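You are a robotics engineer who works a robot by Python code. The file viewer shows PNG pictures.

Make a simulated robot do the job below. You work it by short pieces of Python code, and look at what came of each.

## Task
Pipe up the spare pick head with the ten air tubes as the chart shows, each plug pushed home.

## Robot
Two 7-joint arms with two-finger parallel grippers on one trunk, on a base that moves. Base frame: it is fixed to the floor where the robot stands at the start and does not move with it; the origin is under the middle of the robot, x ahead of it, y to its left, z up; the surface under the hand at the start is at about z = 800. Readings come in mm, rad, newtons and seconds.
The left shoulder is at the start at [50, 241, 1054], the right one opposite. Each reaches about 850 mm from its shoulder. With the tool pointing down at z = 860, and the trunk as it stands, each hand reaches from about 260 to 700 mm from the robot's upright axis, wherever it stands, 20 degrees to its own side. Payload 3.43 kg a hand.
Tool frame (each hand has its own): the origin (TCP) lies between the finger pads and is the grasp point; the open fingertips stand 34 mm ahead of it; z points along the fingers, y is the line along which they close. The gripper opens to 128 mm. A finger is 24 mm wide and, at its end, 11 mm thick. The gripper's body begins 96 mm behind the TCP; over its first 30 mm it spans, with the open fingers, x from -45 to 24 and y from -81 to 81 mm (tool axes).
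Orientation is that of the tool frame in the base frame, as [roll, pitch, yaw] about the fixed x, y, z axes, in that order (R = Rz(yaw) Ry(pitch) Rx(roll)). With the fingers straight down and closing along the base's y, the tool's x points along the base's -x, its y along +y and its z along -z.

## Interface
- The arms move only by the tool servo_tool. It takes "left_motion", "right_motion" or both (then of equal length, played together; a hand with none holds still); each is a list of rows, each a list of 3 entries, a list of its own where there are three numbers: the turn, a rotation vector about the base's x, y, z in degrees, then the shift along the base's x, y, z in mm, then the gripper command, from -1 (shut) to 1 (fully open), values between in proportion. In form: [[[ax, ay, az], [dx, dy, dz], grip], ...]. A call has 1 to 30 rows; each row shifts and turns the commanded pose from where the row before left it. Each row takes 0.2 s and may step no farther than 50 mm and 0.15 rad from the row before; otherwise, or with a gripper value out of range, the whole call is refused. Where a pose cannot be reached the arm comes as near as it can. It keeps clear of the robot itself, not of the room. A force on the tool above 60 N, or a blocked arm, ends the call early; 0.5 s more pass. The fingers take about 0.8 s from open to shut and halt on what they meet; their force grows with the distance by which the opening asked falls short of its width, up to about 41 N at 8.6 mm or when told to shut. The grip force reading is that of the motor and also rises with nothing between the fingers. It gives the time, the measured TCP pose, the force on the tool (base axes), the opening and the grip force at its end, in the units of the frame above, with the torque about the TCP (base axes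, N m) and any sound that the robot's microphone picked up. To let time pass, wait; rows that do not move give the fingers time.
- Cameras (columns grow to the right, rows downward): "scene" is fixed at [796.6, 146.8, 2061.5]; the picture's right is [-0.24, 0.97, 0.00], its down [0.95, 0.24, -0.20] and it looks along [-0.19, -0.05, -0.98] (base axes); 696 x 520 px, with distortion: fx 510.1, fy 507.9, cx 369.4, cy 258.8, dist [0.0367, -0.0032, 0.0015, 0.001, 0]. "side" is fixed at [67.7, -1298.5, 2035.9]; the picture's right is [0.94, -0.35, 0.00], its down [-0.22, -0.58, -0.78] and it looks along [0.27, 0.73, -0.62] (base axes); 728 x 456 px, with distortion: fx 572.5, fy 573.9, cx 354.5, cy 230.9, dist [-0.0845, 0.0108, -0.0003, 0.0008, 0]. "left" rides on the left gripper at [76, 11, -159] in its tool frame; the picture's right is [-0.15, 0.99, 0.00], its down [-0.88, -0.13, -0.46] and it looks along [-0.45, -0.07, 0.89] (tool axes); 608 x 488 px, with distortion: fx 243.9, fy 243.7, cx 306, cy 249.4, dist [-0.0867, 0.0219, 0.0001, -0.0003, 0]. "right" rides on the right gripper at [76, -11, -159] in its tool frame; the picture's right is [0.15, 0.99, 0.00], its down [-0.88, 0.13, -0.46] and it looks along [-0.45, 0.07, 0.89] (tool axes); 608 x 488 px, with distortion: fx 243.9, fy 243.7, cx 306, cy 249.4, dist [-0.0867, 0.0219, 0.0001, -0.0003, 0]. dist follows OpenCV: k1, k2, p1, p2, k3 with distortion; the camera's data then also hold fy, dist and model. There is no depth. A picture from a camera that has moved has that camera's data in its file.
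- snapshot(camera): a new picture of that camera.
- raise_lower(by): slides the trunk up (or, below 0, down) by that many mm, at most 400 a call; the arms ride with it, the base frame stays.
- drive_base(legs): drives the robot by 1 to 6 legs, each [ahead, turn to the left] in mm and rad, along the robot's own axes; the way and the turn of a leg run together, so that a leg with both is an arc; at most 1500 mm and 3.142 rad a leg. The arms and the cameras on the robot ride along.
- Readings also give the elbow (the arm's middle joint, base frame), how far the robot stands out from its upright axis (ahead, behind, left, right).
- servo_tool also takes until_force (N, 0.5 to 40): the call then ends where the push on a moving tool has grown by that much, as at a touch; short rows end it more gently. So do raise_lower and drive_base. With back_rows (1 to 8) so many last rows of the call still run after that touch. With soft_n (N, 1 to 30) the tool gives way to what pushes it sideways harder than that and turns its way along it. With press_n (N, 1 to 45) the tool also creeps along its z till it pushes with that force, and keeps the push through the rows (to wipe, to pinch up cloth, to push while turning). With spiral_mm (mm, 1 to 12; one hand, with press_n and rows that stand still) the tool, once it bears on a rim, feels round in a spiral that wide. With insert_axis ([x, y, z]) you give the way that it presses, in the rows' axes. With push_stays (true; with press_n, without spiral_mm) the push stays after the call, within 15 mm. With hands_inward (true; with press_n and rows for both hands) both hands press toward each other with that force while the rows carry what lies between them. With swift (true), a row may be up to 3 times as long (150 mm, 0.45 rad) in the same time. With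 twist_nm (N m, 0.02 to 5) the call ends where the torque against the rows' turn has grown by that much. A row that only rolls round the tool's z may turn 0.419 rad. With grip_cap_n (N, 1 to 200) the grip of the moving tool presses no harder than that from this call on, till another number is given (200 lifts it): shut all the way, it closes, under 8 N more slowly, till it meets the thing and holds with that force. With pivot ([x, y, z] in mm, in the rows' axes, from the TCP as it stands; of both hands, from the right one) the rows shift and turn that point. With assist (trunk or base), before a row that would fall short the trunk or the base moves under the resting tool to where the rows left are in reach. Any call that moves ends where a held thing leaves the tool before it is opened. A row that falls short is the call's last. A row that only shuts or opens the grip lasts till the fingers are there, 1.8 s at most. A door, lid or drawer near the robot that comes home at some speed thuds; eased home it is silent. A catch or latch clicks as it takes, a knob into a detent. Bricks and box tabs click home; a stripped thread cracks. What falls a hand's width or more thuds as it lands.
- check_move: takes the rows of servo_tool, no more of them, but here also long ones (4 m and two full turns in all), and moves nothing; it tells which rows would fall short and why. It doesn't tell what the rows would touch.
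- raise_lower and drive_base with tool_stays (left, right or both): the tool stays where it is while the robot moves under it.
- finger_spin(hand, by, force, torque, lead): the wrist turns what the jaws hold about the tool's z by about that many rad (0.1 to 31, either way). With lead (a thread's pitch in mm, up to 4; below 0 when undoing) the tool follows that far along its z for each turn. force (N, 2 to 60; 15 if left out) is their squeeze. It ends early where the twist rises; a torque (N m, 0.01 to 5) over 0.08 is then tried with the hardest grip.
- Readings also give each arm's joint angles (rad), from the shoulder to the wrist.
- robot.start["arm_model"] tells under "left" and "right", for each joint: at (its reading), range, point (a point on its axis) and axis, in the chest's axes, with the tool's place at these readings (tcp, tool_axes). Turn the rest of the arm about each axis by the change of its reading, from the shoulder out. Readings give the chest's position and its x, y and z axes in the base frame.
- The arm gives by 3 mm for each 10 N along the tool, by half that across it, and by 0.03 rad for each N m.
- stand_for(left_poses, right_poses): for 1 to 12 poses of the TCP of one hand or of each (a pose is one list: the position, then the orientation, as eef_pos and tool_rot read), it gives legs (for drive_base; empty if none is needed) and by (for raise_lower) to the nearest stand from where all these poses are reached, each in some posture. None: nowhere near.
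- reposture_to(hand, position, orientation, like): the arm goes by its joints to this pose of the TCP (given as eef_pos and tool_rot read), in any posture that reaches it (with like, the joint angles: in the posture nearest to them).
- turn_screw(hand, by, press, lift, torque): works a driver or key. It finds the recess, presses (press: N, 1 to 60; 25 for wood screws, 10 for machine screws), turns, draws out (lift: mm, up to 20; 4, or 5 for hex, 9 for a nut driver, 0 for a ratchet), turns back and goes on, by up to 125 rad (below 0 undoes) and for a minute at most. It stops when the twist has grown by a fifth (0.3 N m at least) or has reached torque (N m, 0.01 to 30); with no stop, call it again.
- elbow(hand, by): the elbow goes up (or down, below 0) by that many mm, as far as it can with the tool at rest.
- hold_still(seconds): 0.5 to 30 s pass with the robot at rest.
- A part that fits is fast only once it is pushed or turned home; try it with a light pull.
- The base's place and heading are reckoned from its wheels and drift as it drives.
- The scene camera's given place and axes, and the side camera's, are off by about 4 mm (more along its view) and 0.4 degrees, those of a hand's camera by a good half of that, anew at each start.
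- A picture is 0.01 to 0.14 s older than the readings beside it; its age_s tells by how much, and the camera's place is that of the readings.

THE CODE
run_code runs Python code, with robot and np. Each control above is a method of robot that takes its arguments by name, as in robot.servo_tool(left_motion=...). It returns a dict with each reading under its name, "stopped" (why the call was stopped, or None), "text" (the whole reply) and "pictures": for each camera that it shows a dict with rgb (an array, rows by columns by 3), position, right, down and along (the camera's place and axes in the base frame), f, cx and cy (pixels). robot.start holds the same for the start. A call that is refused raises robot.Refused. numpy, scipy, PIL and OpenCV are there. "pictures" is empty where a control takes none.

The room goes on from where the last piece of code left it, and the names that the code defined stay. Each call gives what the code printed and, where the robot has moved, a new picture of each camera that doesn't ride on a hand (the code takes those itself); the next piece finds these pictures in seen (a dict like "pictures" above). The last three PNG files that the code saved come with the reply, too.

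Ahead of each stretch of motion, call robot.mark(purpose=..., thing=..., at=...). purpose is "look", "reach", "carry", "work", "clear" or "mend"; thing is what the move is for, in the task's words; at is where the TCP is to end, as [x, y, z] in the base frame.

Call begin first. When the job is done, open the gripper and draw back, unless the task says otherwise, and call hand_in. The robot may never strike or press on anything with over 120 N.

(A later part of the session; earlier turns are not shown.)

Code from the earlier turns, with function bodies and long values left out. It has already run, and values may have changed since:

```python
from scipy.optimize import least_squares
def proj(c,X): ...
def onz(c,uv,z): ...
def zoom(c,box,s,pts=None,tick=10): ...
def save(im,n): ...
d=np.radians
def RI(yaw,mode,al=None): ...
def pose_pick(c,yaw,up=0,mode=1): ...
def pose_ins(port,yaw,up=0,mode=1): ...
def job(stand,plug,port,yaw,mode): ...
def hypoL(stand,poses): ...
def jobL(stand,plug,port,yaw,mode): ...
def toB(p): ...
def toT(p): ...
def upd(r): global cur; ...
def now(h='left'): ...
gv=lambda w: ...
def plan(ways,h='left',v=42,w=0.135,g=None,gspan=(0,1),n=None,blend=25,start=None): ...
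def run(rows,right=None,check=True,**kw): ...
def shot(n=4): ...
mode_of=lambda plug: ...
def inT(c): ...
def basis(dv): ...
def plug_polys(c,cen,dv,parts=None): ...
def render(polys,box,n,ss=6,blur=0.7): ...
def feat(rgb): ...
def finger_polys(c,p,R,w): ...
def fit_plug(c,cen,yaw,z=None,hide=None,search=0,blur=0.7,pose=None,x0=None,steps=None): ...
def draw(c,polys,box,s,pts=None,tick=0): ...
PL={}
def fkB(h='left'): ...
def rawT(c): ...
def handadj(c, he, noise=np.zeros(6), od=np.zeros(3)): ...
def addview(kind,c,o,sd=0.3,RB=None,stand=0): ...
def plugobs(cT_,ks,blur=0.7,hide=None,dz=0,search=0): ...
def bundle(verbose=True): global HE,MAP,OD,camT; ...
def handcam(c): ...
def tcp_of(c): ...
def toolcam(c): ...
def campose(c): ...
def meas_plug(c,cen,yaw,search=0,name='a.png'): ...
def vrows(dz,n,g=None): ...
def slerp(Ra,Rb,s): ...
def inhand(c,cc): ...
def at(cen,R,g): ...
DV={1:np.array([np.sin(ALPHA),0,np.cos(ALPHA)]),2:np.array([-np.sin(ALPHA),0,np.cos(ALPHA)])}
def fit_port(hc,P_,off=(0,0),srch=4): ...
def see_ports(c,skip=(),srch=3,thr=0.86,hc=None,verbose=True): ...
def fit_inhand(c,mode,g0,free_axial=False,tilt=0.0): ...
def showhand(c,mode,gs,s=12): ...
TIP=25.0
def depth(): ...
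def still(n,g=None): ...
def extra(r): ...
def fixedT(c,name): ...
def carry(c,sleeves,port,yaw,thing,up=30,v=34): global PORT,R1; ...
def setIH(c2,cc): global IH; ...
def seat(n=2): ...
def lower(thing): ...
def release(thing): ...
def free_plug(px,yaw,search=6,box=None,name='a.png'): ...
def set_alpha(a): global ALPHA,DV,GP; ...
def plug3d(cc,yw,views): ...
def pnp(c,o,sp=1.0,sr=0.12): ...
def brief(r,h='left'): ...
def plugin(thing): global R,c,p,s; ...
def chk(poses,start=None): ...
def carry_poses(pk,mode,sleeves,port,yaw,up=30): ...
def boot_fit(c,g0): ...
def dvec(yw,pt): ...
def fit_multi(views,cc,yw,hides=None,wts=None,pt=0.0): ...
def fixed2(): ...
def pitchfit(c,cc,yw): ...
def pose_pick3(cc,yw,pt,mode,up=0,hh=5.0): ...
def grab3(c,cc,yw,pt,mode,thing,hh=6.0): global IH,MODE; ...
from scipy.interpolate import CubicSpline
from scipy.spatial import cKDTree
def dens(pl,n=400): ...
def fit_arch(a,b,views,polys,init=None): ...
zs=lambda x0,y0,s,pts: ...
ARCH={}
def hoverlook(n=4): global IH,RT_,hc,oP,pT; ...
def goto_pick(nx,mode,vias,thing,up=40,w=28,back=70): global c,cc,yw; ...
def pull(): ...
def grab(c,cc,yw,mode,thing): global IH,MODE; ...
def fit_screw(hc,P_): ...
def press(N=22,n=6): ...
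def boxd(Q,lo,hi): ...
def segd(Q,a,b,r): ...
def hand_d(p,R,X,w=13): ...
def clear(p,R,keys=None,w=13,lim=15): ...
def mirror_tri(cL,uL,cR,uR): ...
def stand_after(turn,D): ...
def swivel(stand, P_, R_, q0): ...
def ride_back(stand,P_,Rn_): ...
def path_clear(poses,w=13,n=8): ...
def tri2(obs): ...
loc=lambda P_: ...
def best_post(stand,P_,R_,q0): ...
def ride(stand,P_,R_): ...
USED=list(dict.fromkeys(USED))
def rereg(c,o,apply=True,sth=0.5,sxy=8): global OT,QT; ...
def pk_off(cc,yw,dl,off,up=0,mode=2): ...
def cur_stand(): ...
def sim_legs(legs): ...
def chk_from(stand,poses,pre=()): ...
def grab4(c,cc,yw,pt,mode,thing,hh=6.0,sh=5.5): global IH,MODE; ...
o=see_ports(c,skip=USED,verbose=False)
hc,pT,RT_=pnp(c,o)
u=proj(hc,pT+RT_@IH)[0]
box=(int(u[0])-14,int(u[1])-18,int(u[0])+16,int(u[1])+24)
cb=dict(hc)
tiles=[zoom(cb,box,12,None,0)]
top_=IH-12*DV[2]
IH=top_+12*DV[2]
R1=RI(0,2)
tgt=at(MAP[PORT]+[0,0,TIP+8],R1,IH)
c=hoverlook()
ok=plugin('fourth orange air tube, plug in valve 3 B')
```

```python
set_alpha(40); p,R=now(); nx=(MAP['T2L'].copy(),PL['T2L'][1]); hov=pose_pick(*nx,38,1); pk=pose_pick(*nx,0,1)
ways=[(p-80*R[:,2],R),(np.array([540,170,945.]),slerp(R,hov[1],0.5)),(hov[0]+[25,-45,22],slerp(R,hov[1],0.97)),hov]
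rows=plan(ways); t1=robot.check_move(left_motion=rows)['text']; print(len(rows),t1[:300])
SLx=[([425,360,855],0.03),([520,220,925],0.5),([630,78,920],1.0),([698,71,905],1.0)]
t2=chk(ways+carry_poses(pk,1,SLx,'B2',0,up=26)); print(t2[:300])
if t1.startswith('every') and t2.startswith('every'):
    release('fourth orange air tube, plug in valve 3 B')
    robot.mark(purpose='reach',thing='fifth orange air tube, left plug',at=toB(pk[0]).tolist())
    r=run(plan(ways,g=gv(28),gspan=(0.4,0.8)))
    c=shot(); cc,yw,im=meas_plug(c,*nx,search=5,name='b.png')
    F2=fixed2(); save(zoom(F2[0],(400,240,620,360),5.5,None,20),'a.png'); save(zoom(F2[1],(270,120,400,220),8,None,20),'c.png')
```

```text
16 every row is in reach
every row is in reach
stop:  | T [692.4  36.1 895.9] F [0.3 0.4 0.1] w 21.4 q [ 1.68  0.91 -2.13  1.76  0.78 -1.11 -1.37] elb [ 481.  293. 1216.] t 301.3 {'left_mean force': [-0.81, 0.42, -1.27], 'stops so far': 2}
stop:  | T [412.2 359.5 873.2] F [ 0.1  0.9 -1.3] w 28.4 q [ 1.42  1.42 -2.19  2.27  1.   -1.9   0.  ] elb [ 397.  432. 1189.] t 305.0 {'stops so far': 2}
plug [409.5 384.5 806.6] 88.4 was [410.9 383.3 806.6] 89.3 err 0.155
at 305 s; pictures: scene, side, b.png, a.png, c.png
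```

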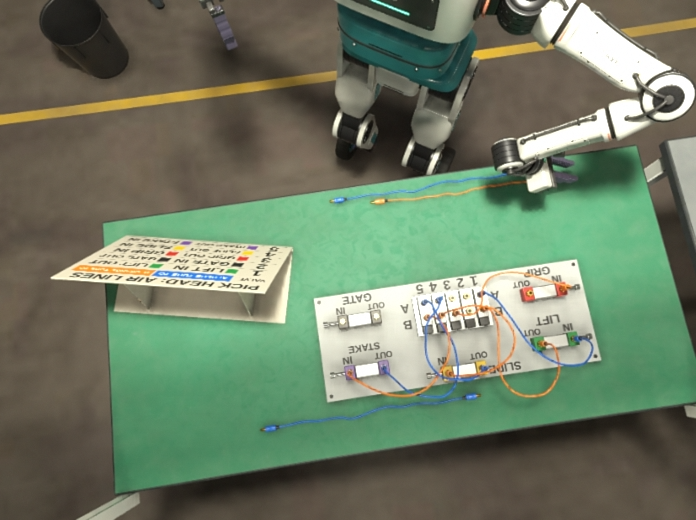

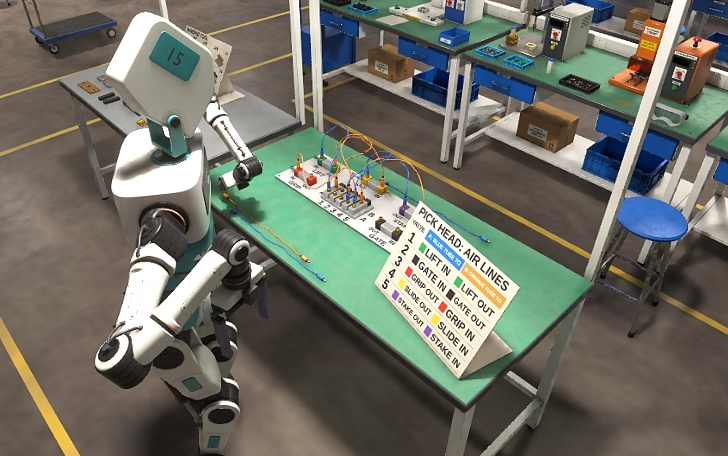

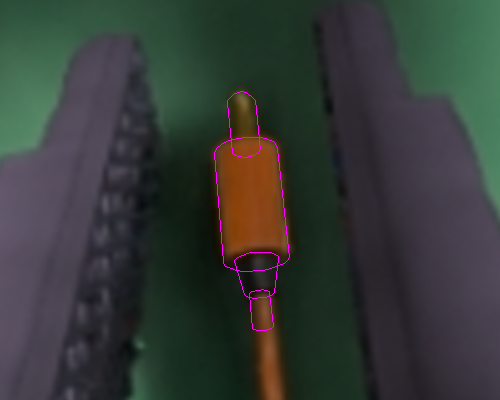

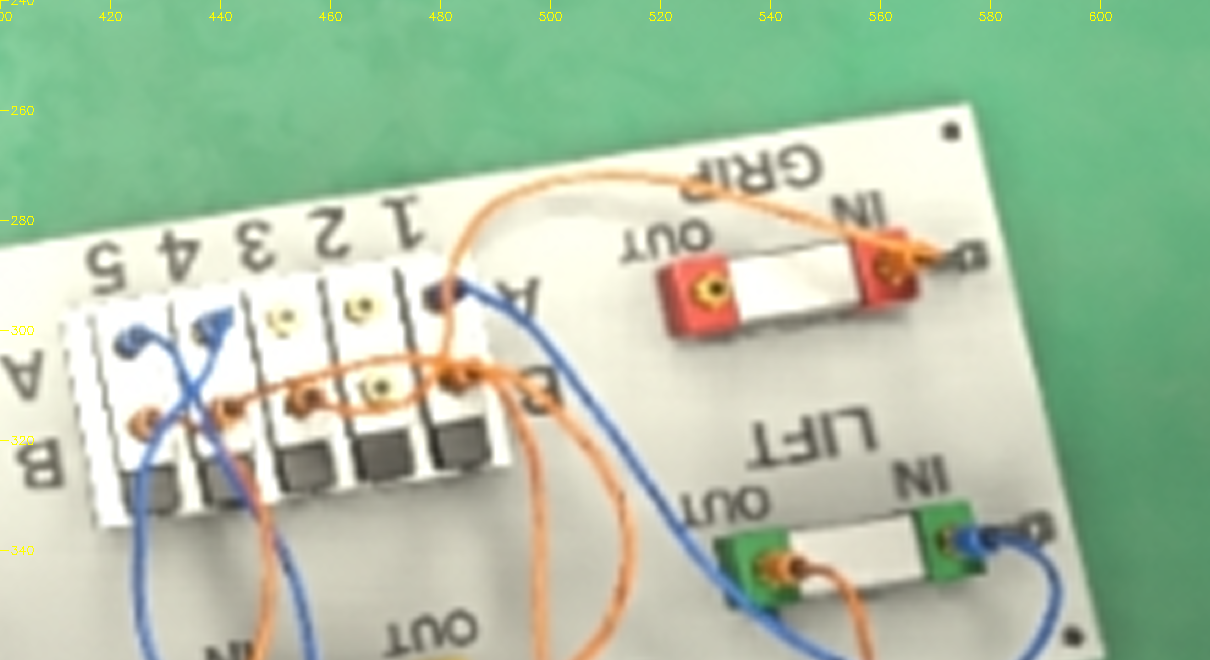

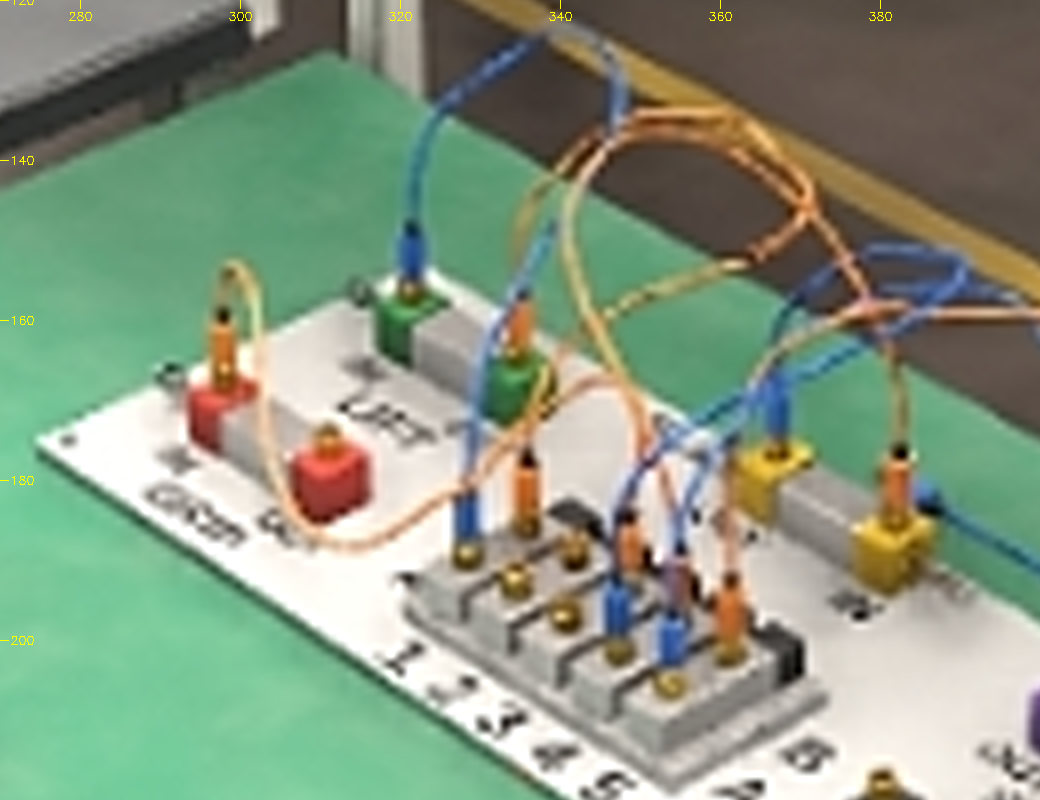

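```python
ps=[(457,313),(463,314.5),(470,314),(477,311.5),(481,305),(482,292),(485,282),(491,275.5),(502,272),(512,271.5),(524,273.5),(540,278),(555,283),(566,286),(569,287)]
pd_=[(351,183),(350.5,175),(348.5,169),(345,167),(341,169),(336,173),(329,180),(322,184.5),(314,188),(309,187),(305,180),(303,170),(302,160),(300.5,154),(299,152.5),(298,156)]
def fit_arch2(a,b,views,polys,zs,K=10):
    A=MAP[a]+[0,0,32];B=MAP[b]+[0,0,32]; t=np.linspace(0,1,K+2); tt=np.linspace(0,1,90)
    sp=dens(polys[0]); guess=np.array([onz(views[0],sp[int(q*399)],np.interp(q,np.linspace(0,1,len(zs)),zs))[0] for q in t[1:-1]])
    def curve(x): return CubicSpline(t,np.vstack([A,x.reshape(-1,3),B]),bc_type=((1,[0,0,436.]),(1,[0,0,-436.])))(tt)
    def f(x):
        C=curve(x); r=[]
        for v,pl in zip(views,polys):
            U=dens(proj(v,C),900); r.append(cKDTree(U).query(np.array(pl,float))[0])
        seg=np.linalg.norm(np.diff(C,axis=0),axis=1); r.append((seg-436/89)*1.0); r.append(np.diff(C,2,axis=0).ravel()*0.4); return np.concatenate(r)
    s=least_squares(f,guess.ravel(),diff_step=1e-4); C=curve(s.x); print(a,b,'rms',np.sqrt(np.mean(s.fun[:sum(map(len,polys))]**2)).round(2),'len',np.linalg.norm(np.diff(C,axis=0),axis=1).sum().round()); print(C[::4].round().astype(int).tolist()); return C
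ARCH['B3']=fit_arch2('B3','GRIP_IN',F2,[ps,pd_],[900,925,900,850,850,900,920])
ps4=[(440,298),(442,297),(439,304),(435,310),(429,318),(426,330),(425.5,345),(427,358),(432,369),(441,377),(453,380),(466,380),(477,377),(484,372),(487,368)]
pd4=[(347.5,190),(348,182),(352,175),(360,170),(368,166.5),(377,163),(385,159),(390,154.5),(389,151.5),(380,151),(373,154),(368.5,159),(367,164)]
ARCH['A4']=fit_arch2('A4','SLIDE_OUT',F2,[ps4,pd4],[900,960,1000,1000,960,900])
```

```text
B3 GRIP_IN rms 0.62 len 443.0
[[717, 37, 890], [721, 34, 910], [727, 33, 928], [730, 47, 940], [728, 67, 942], [720, 80, 933], [708, 89, 919], [694, 95, 905], [680, 102, 893], [666, 110, 881], [654, 121, 870], [644, 136, 860], [638, 154, 855], [638, 173, 857], [642, 192, 864], [650, 208, 873], [659, 222, 885], [668, 234, 898], [677, 246, 910], [689, 262, 919], [698, 278, 919], [699, 294, 909], [696, 302, 892]]
A4 SLIDE_OUT rms 0.25 len 445.0
[[681, 3, 890], [681, 3, 910], [684, 3, 930], [690, -2, 948], [699, -10, 964], [709, -22, 977], [721, -34, 987], [736, -45, 994], [754, -53, 999], [772, -59, 1003], [792, -61, 1005], [812, -61, 1004], [831, -55, 1002], [846, -43, 1000], [857, -26, 996], [862, -8, 990], [864, 10, 982], [864, 28, 972], [862, 44, 960], [857, 58, 947], [852, 68, 930], [850, 75, 911], [851, 77, 892]]
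at 305 s; pictures: none, as the robot has not moved
```

```python
c2=grab(c,cc,yw,1,'fifth orange air tube, left plug'); print(IH)
SLx=[([428,362,855],0.03),([535,235,925],0.5),([610,85,925],0.97),([660,70,915],1.0),([700,70,903],1.0)]
r=carry(c2,SLx,'B2',0,'fifth orange air tube, plug to valve 2 B',up=25)
c=hoverlook()
```

```text
stop:  | T [407.2 362.9 832.2] F [ 0.   0.5 -0.8] w 28.4 q [ 1.32  1.34 -2.23  2.19  0.96 -1.79  0.07] elb [ 415.  415. 1171.] t 306.3 {'stops so far': 2}
stop:  | T [407.1 362.7 832.2] F [0.4 0.6 0. ] w 11.4 q [ 1.32  1.34 -2.23  2.19  0.95 -1.79  0.07] elb [ 415.  415. 1171.] t 307.1 {'stops so far': 2}
dz -1.2 hh 6.87 sh 2.86
[-4.58  0.   33.07]
stop:  | T [692.7  69.9 915. ] F [-0.2  0.4 -0.2] w 11.3 q [ 1.47  1.09 -1.81  1.85  0.7  -1.2   1.6 ] elb [ 459.  347. 1189.] t 312.0 {'stops so far': 2}
['A3', 'GATE_OUT', 'GRIP_OUT']
pnp n 3 tool shift [ 0.02 -0.61  0.81] rot [ 0.16 -0.04 -0.1 ] rms px 0.24
tip - port [-0.46 -0.33 11.17] axis [-0. -0. -1.]
at 312 s; pictures: scene, side, a.png
```

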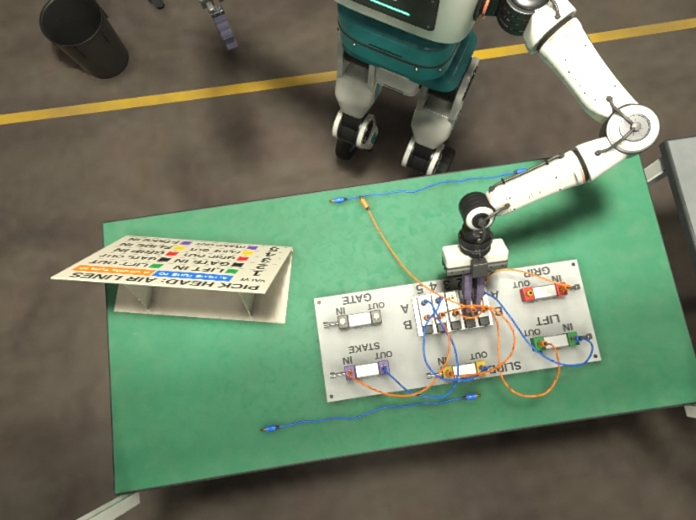

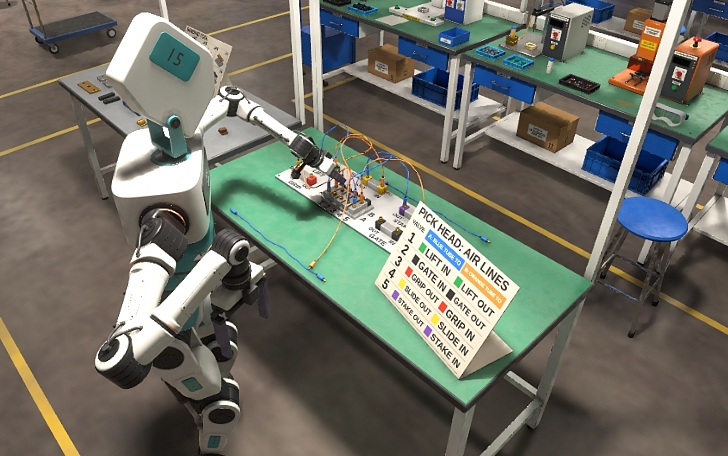

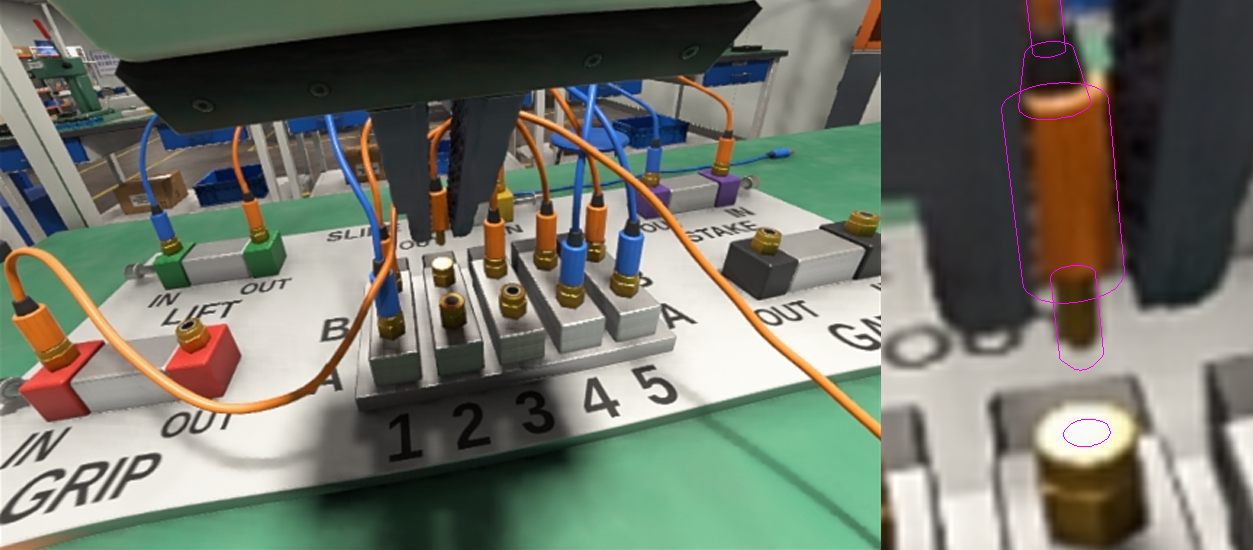

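```python
IH=IH-2.6*DV[1]
ok=plugin('fifth orange air tube, plug in valve 2 B'); print(ok)
save(zoom(c,(0,0,608,380),1.8,None,0)[::-1,::-1],'b.png')
cc,yw=free_plug((365,204),-160,search=8,box=(320,170,500,330))
```

```text
stop: stopped in row 10 (left hand): the force on the tool changed by as muc | T [691.6  69.9 895.7] F [-1.3 -0.3  0.6] w 11.6 q [ 1.44  1.07 -1.84  1.83  0.66 -1.17  1.65] elb [ 465.  340. 1182.] t 314.6 {'stops so far': 2}
pnp n 3 tool shift [0.01 0.24 0.82] rot [ 0.15 -0.04 -0.02] rms px 0.33
sleeve - port [-0.56  0.14 19.4 ]
stop:  | T [693.2  70.7 889.5] F [-5.9  4.2 20.8] w 11.6 q [ 1.42  1.06 -1.84  1.81  0.62 -1.17  1.68] elb [ 464.  339. 1181.] t 316.0 {'left_mean force': [-5.73, 0.7, 12.32], 'heard': 'snap', 'stops so far': 2}
pnp n 3 tool shift [0.66 0.16 0.54] rot [ 0.08 -0.05 -0.01] rms px 0.32
sleeve - port [-0.9   0.04 13.61]
stop:  | T [693.6  70.6 889.8] F [-2.2  1.9  5.4] w 11.6 q [ 1.42  1.06 -1.83  1.82  0.64 -1.18  1.67] elb [ 466.  338. 1176.] t 316.7 {'stops so far': 2}
stop:  | T [691.1  69.5 891.5] F [-3.7  0.7 -2.6] w 11.6 q [ 1.42  1.06 -1.82  1.81  0.66 -1.18  1.65] elb [ 465.  336. 1179.] t 318.1 {'left_mean force': [-2.3, -0.8, -4.12], 'stops so far': 2}
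pnp n 3 tool shift [0.74 0.06 0.42] rot [ 0.1  -0.05  0.  ] rms px 0.36
sleeve - port [-0.47  0.14 13.84]
heard snap pull -2.6 collet 19.4 pressed 13.6 pulled 13.8
True
free plug [ 405.4 -130.8  806.4] -158.0 0.117
at 318 s; pictures: scene, side, b.png, a.png
```

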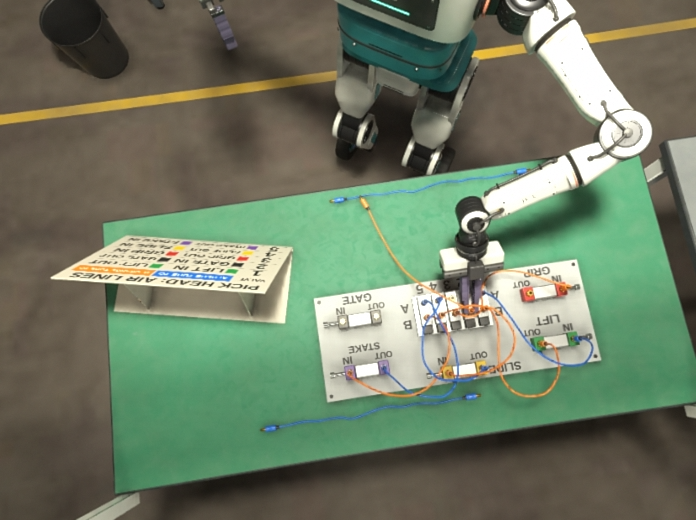

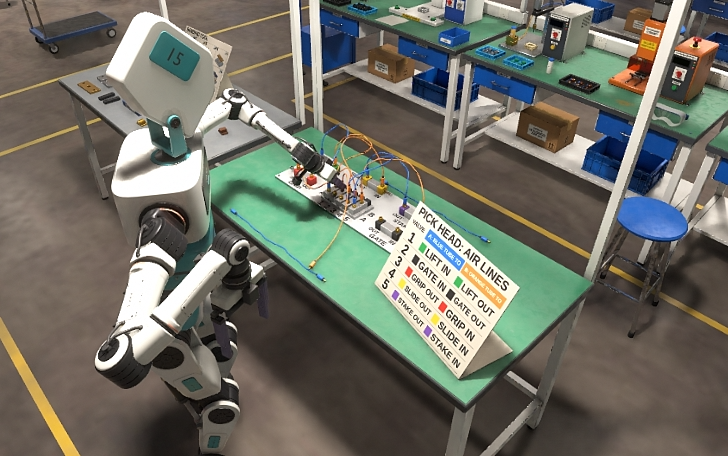

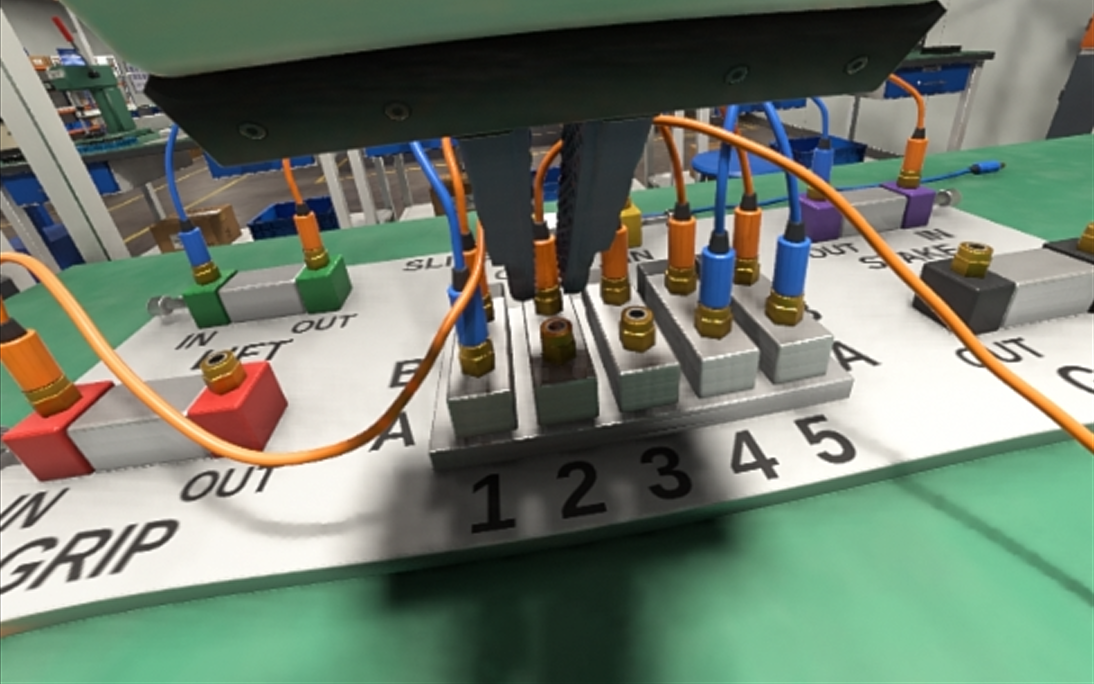

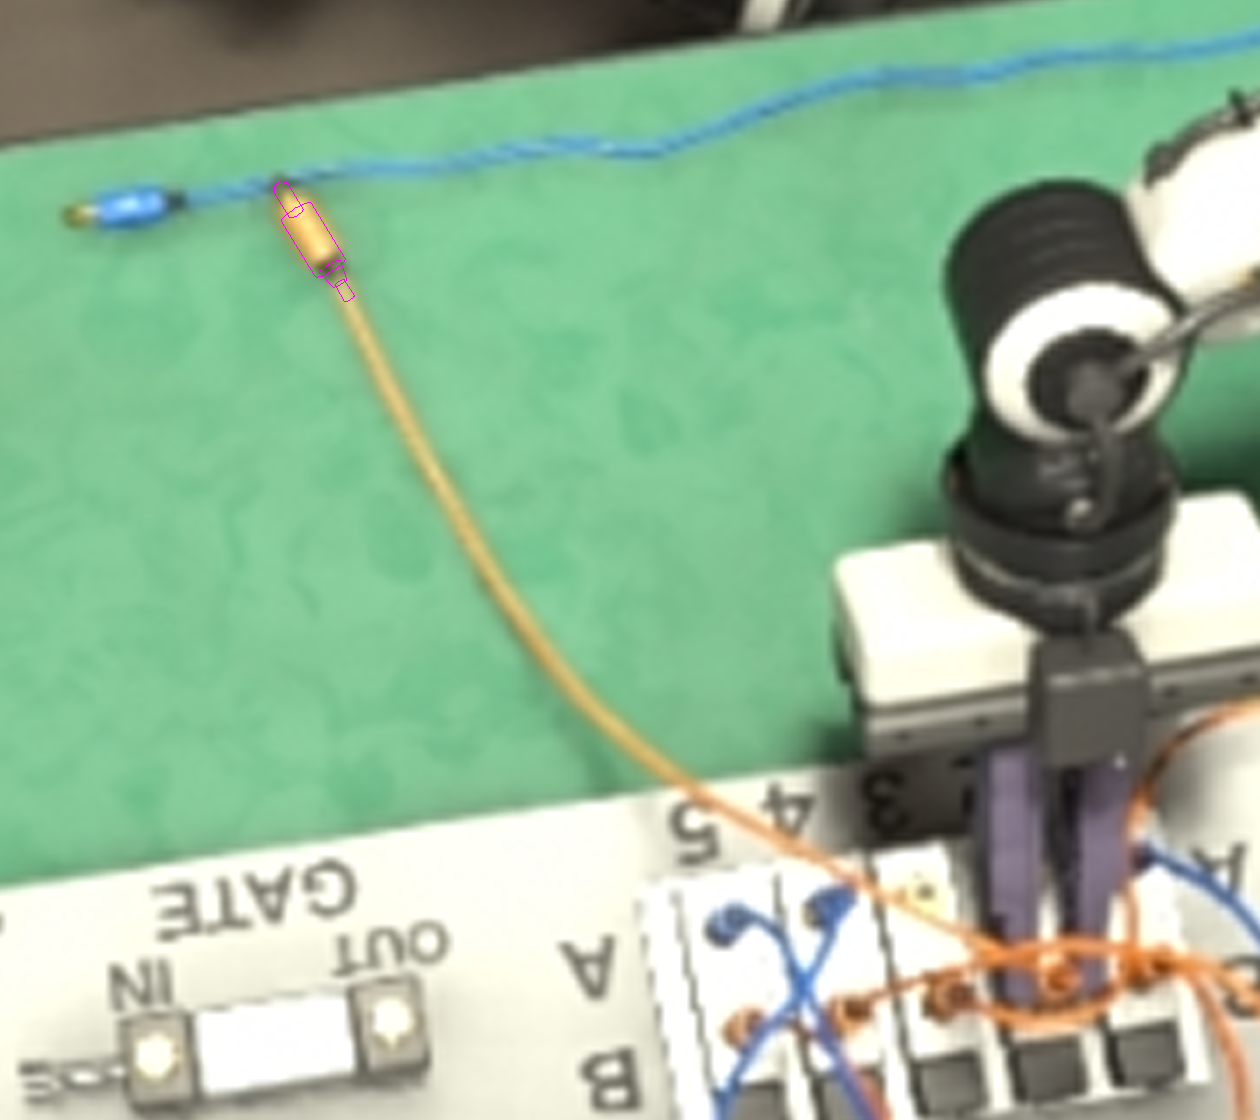

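```python
set_alpha(46); p,R=now(); nx=(cc,yw); hov=pose_pick(*nx,45,2); pk=pose_pick(*nx,0,2)
ways=[(p-80*R[:,2],R),(np.array([560,30,985.]),slerp(R,hov[1],0.35)),(np.array([470,-85,960.]),slerp(R,hov[1],0.8)),(hov[0]+[0,0,35],hov[1]),hov]
rows=plan(ways); t1=robot.check_move(left_motion=rows)['text']; print(len(rows),t1[:300])
SLx=[([413,-128,865],0.02),([510,-135,975],0.5),([650,-150,1020],0.95),([712,-150,985],1.0)]
cp=carry_poses(pk,2,SLx,'GATE_OUT',10,up=28); t2=chk(ways+cp); print(t2[:300]); print(path_clear([(p,R)]+ways+cp,20))
if t1.startswith('every') and t2.startswith('every'):
    release('fifth orange air tube, plug in valve 2 B')
    robot.mark(purpose='reach',thing='fifth orange air tube, free plug',at=toB(pk[0]).tolist())
    r=run(plan(ways,g=gv(28),gspan=(0.4,0.8)))
    c=shot(); cc,yw,im=meas_plug(c,*nx,search=12,name='b.png'); pitchfit(c,cc,yw); save(zoom(c,(0,0,608,330),2,None,50),'a.png')
    F2=fixed2(); save(zoom(F2[1],(280,170,400,290),8,None,20),'c.png')
```

```text
25 every row is in reach
every row is in reach
{(0, 'A1'): ('fing', 7), (0, 'B3'): ('fing', 3)}
stop:  | T [693.   69.8 890.3] F [-0.8  0.6  0.8] w 20.5 q [ 1.42  1.06 -1.82  1.8   0.67 -1.18  1.64] elb [ 465.  336. 1179.] t 319.9 {'left_mean force': [-0.84, -0.3, -0.91], 'stops so far': 2}
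stop:  | T [ 422.4 -124.9  880. ] F [ 1.  -0.3  0.7] w 28.6 q [ 1.32  0.62 -1.69  1.33  2.25 -1.28 -1.7 ] elb [ 485.  208. 1139.] t 325.4 {'stops so far': 2}
plug [ 402.7 -132.1  806.4] -158.1 was [ 405.4 -130.8  806.4] -158.0 err 0.157
pitch fit [ 403.  -132.   806.8] [-158.    -1.9] 0.155
at 325 s; pictures: scene, side, b.png, a.png, c.png
```

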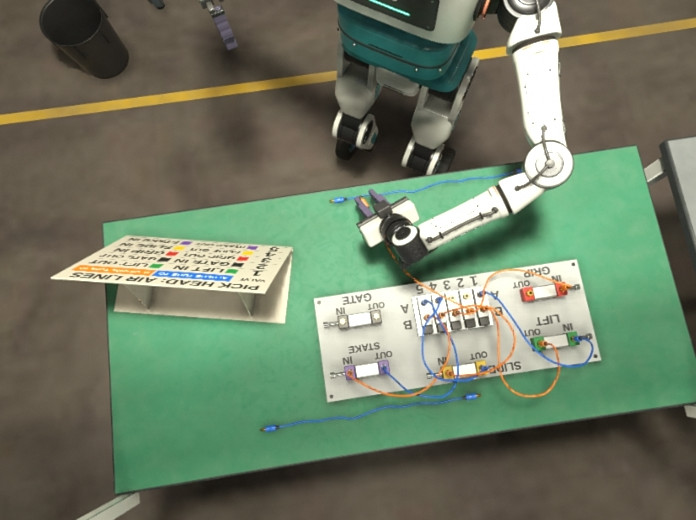

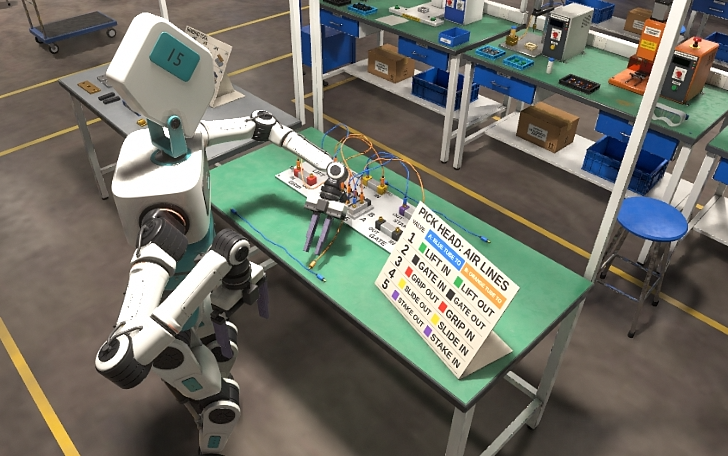

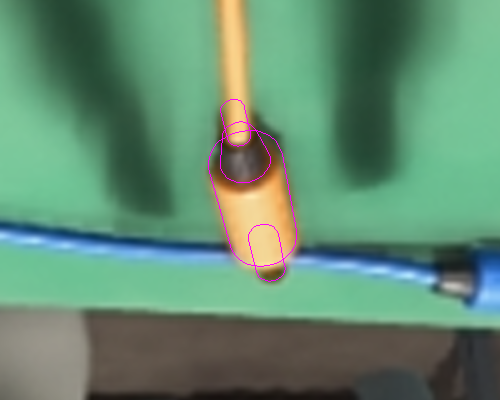

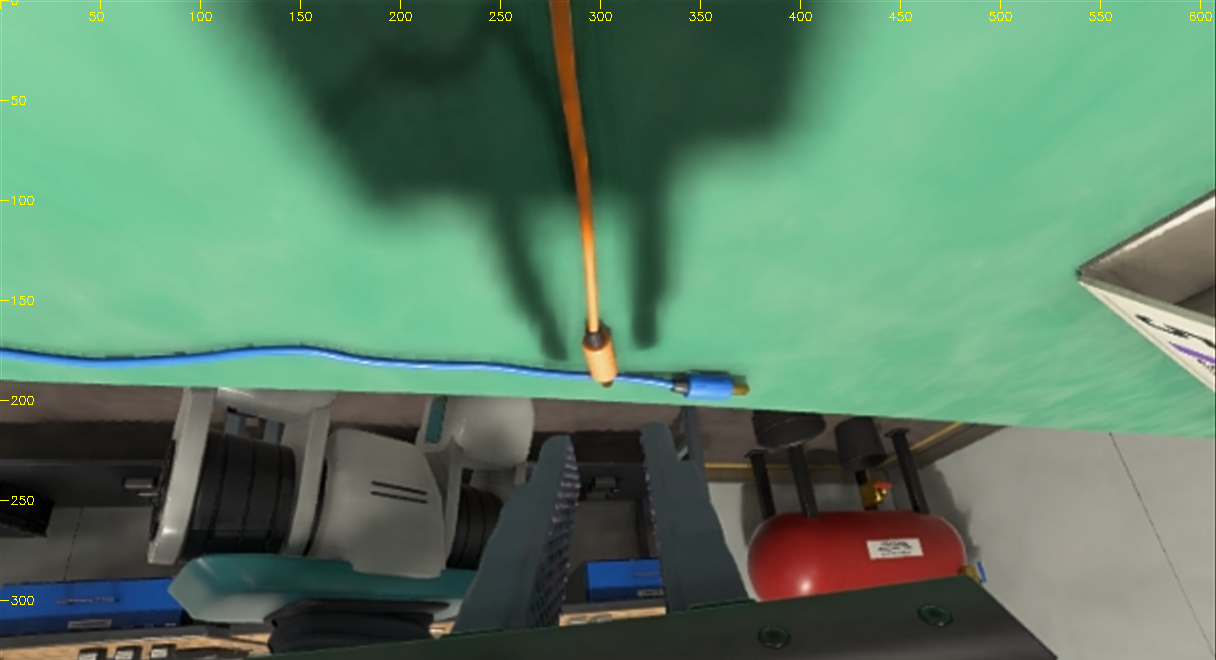

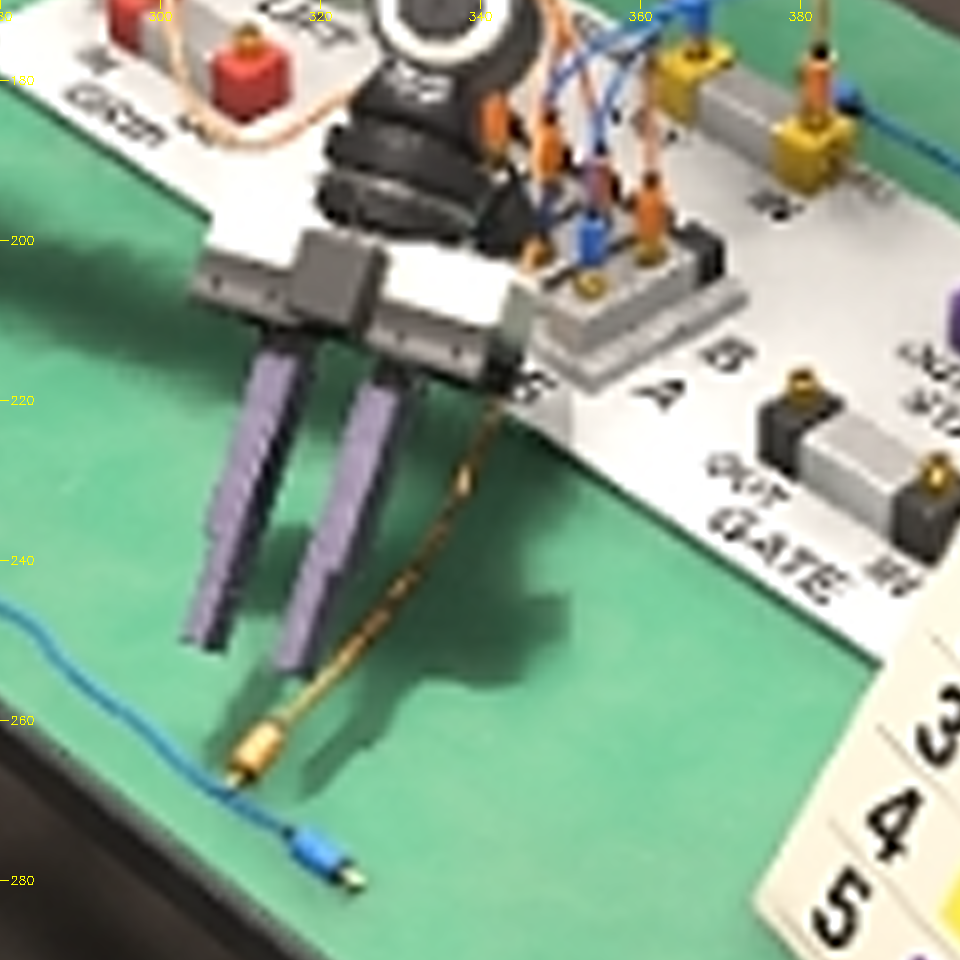

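```python
c2=grab(c,cc-2.2*dvec(yw,0),yw,2,'fifth orange air tube, free plug'); IH=IH+2.2*DV[2]; print(IH)
r=carry(c2,SLx,'GATE_OUT',10,'fifth orange air tube, plug to GATE OUT',up=28)
c=hoverlook()
```

```text
stop:  | T [ 420.8 -125.1  834.3] F [0. 0. 0.] w 28.6 q [ 1.24  0.58 -1.7   1.26  2.22 -1.22 -1.77] elb [ 480.  201. 1119.] t 326.7 {'stops so far': 2}
stop:  | T [ 421.7 -125.6  833.5] F [ 0.1  0.3 -0.7] w 11.2 q [ 1.24  0.58 -1.7   1.26  2.22 -1.22 -1.77] elb [ 480.  198. 1118.] t 327.6 {'stops so far': 2}
dz -1.5 hh 4.65 sh 4.05
[ 4.07  0.   34.78]
stop:  | T [ 665.4 -154.9  915.8] F [-0.4  0.8  0.3] w 11.2 q [ 1.66  0.19 -2.18  1.24  1.04 -1.3  -1.11] elb [ 463.   76. 1224.] t 331.8 {'stops so far': 2}
['A2', 'A3', 'GATE_IN', 'GRIP_OUT']
pnp n 4 tool shift [ 1.46  0.97 -1.06] rot [ 0.27 -0.05  0.12] rms px 0.34
boot fit 0.96 -0.25 0.0
tip - port [-2.4  -1.14 15.68] axis [ 0.    0.01 -1.  ]
at 332 s; pictures: scene, side, a.png
```

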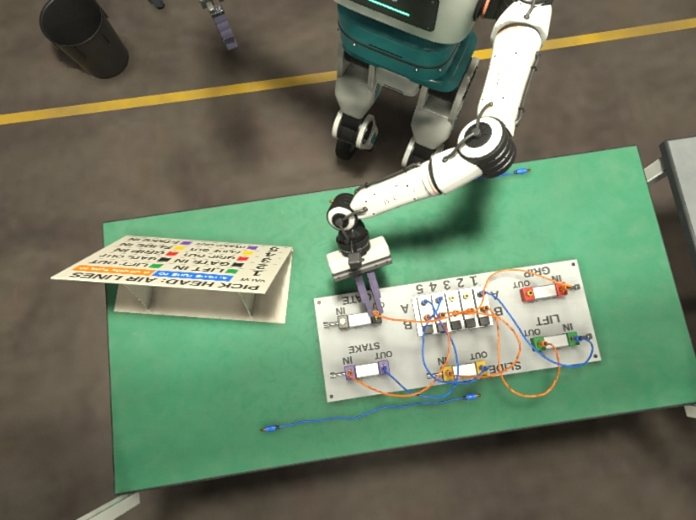

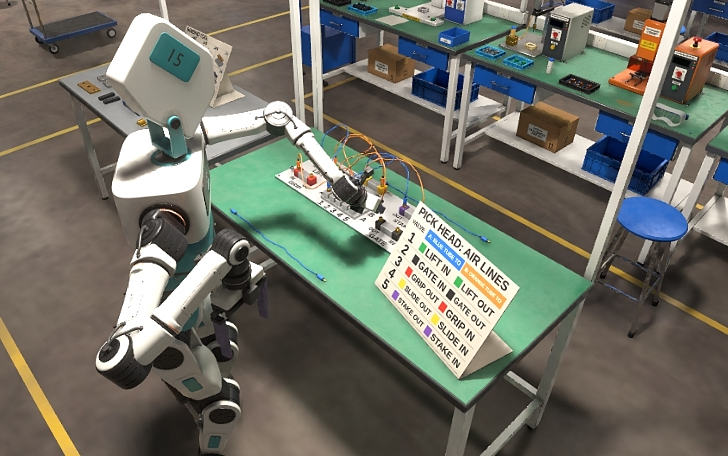

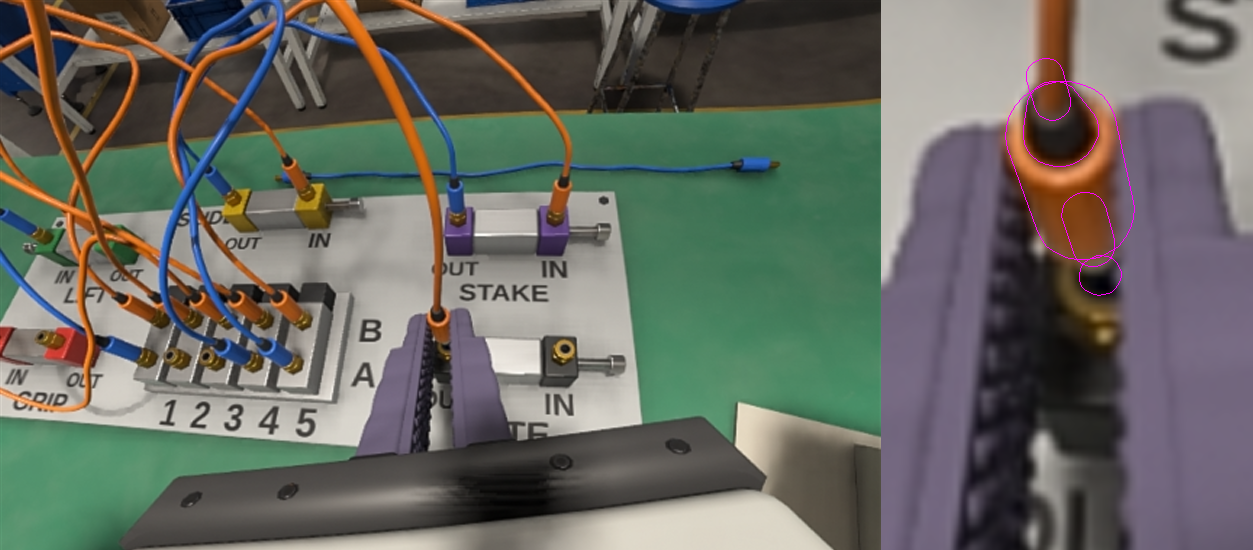

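```python
ok=plugin('fifth orange air tube, plug in GATE OUT'); print(ok)
save(zoom(c,(0,0,608,380),1.8,None,0),'b.png')
```

```text
stop: stopped in row 11 (left hand): the force on the tool changed by as muc | T [ 669.5 -153.8  893.6] F [-0.   0.2 -0.4] w 11.2 q [ 1.61  0.18 -2.18  1.2   1.01 -1.27 -1.09] elb [ 467.   73. 1208.] t 334.7 {'stops so far': 2}
pnp n 3 tool shift [0.74 0.26 0.04] rot [ 0.01 -0.03  0.01] rms px 0.08
sleeve - port [ 0.7   0.15 16.84]
stop:  | T [ 669.5 -153.8  886.8] F [-4.3  1.  19.4] w 11.3 q [ 1.58  0.17 -2.19  1.18  0.98 -1.27 -1.07] elb [ 459.   72. 1201.] t 336.0 {'left_mean force': [-1.68, -0.56, 12.18], 'heard': 'snap', 'stops so far': 2}
pnp n 3 tool shift [ 0.59 -0.44 -2.35] rot [-0.01 -0.   -0.16] rms px 0.11
sleeve - port [ 0.38  0.08 11.83]
stop:  | T [ 670.  -153.8  887.3] F [0.5 1.  4.8] w 11.2 q [ 1.59  0.18 -2.18  1.19  0.99 -1.27 -1.09] elb [ 465.   71. 1201.] t 336.8 {'stops so far': 2}
stop:  | T [ 670.3 -152.9  886.7] F [-1.3 -0.1 -3.5] w 11.2 q [ 1.6   0.18 -2.17  1.19  1.   -1.27 -1.1 ] elb [ 462.   77. 1200.] t 338.2 {'left_mean force': [0.46, -0.22, -4.52], 'stops so far': 2}
pnp n 3 tool shift [ 0.86  0.23 -1.4 ] rot [ 0.01 -0.02 -0.04] rms px 0.12
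sleeve - port [ 0.67  0.03 12.2 ]
heard snap pull -3.5 collet 16.8 pressed 11.8 pulled 12.2
True
at 338 s; pictures: scene, side, b.png
```

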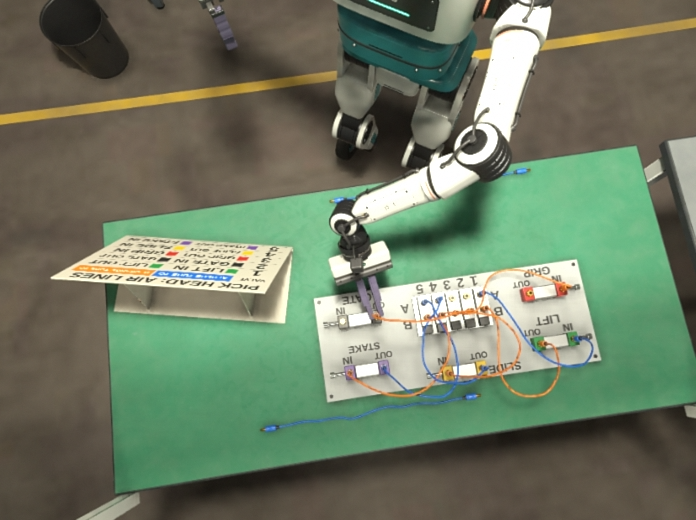

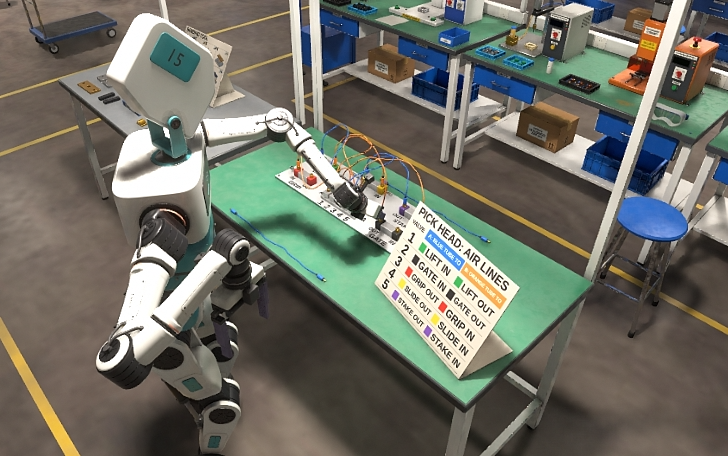

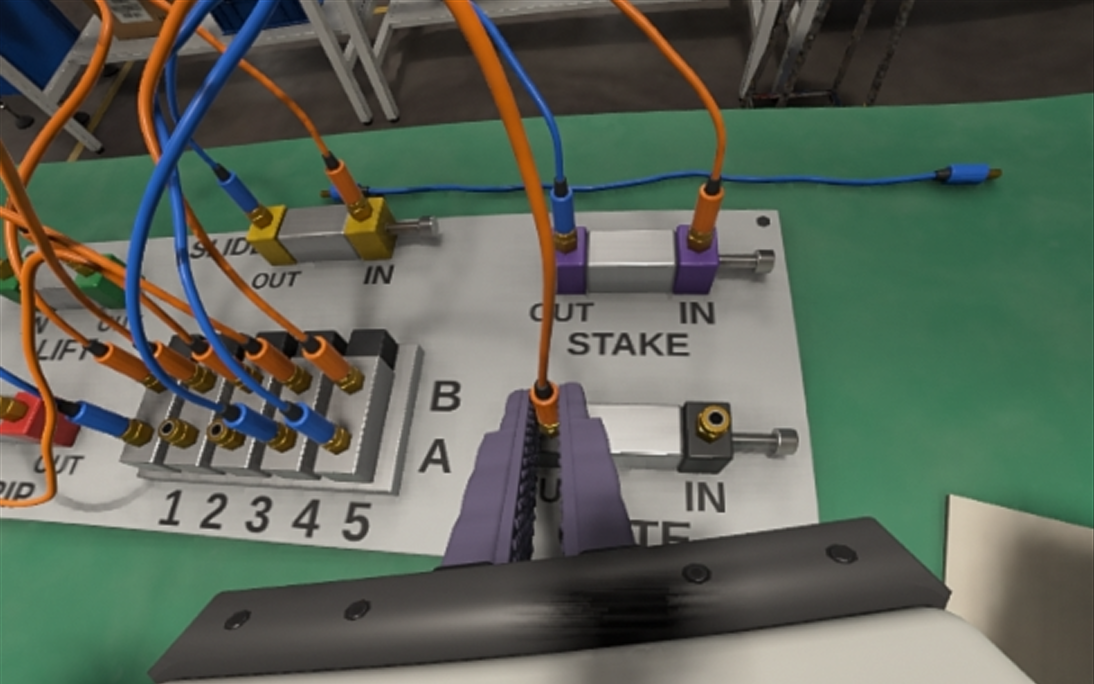

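```python
set_alpha(40); p,R=now(); c1_,y1_=free_plug((521,172),90,search=4,name=None); nx=(c1_,y1_); hov=pose_pick(*nx,38,1); pk=pose_pick(*nx,0,1)
ways=[(p-80*R[:,2],R),(np.array([510,40,945.]),slerp(R,hov[1],0.5)),(hov[0]+[25,-45,22],slerp(R,hov[1],0.97)),hov]
rows=plan(ways); t1=robot.check_move(left_motion=rows)['text']; print(len(rows),t1[:300])
SLx=[([400,272,855],0.03),([520,250,940],0.5),([650,225,955],0.97)]
cp=carry_poses(pk,1,SLx,'GRIP_OUT',-10,up=30); t2=chk(ways+cp); print(t2[:300]); print(path_clear([(p,R)]+ways+cp,20))
if t1.startswith('every') and t2.startswith('every'):
    release('fifth orange air tube, plug in GATE OUT')
    robot.mark(purpose='reach',thing='fourth blue air tube, left plug',at=toB(pk[0]).tolist())
    r=run(plan(ways,g=gv(28),gspan=(0.4,0.8)))
    c=shot(); cc,yw,im=meas_plug(c,*nx,search=5,name='b.png')
    F2=fixed2(); save(zoom(F2[0],(340,240,620,400),4.4,None,20),'a.png'); save(zoom(F2[1],(280,115,430,245),7.5,None,20),'c.png')
```

```text
free plug [377.2 280.6 806.4] 90.5 0.061
15 every row is in reach
every row is in reach
{(8, 'B3'): ('fing', -6), (9, 'B3'): ('fing', -11)}
stop:  | T [ 670.7 -153.   887.1] F [0.3 0.4 0.7] w 21.1 q [ 1.59  0.18 -2.17  1.18  1.   -1.26 -1.11] elb [ 462.   77. 1200.] t 339.9 {'left_mean force': [-0.24, 0.15, -0.73], 'stops so far': 2}
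stop:  | T [375.3 260.2 872.1] F [-0.8  0.5 -0.1] w 28.3 q [ 1.6   0.91 -2.38  2.26  1.42 -1.77  0.44] elb [ 480.  296. 1197.] t 343.3 {'stops so far': 2}
plug [376.4 281.4 806.4] 90.9 was [377.2 280.6 806.4] 90.5 err 0.095
at 343 s; pictures: scene, side, b.png, a.png, c.png
```

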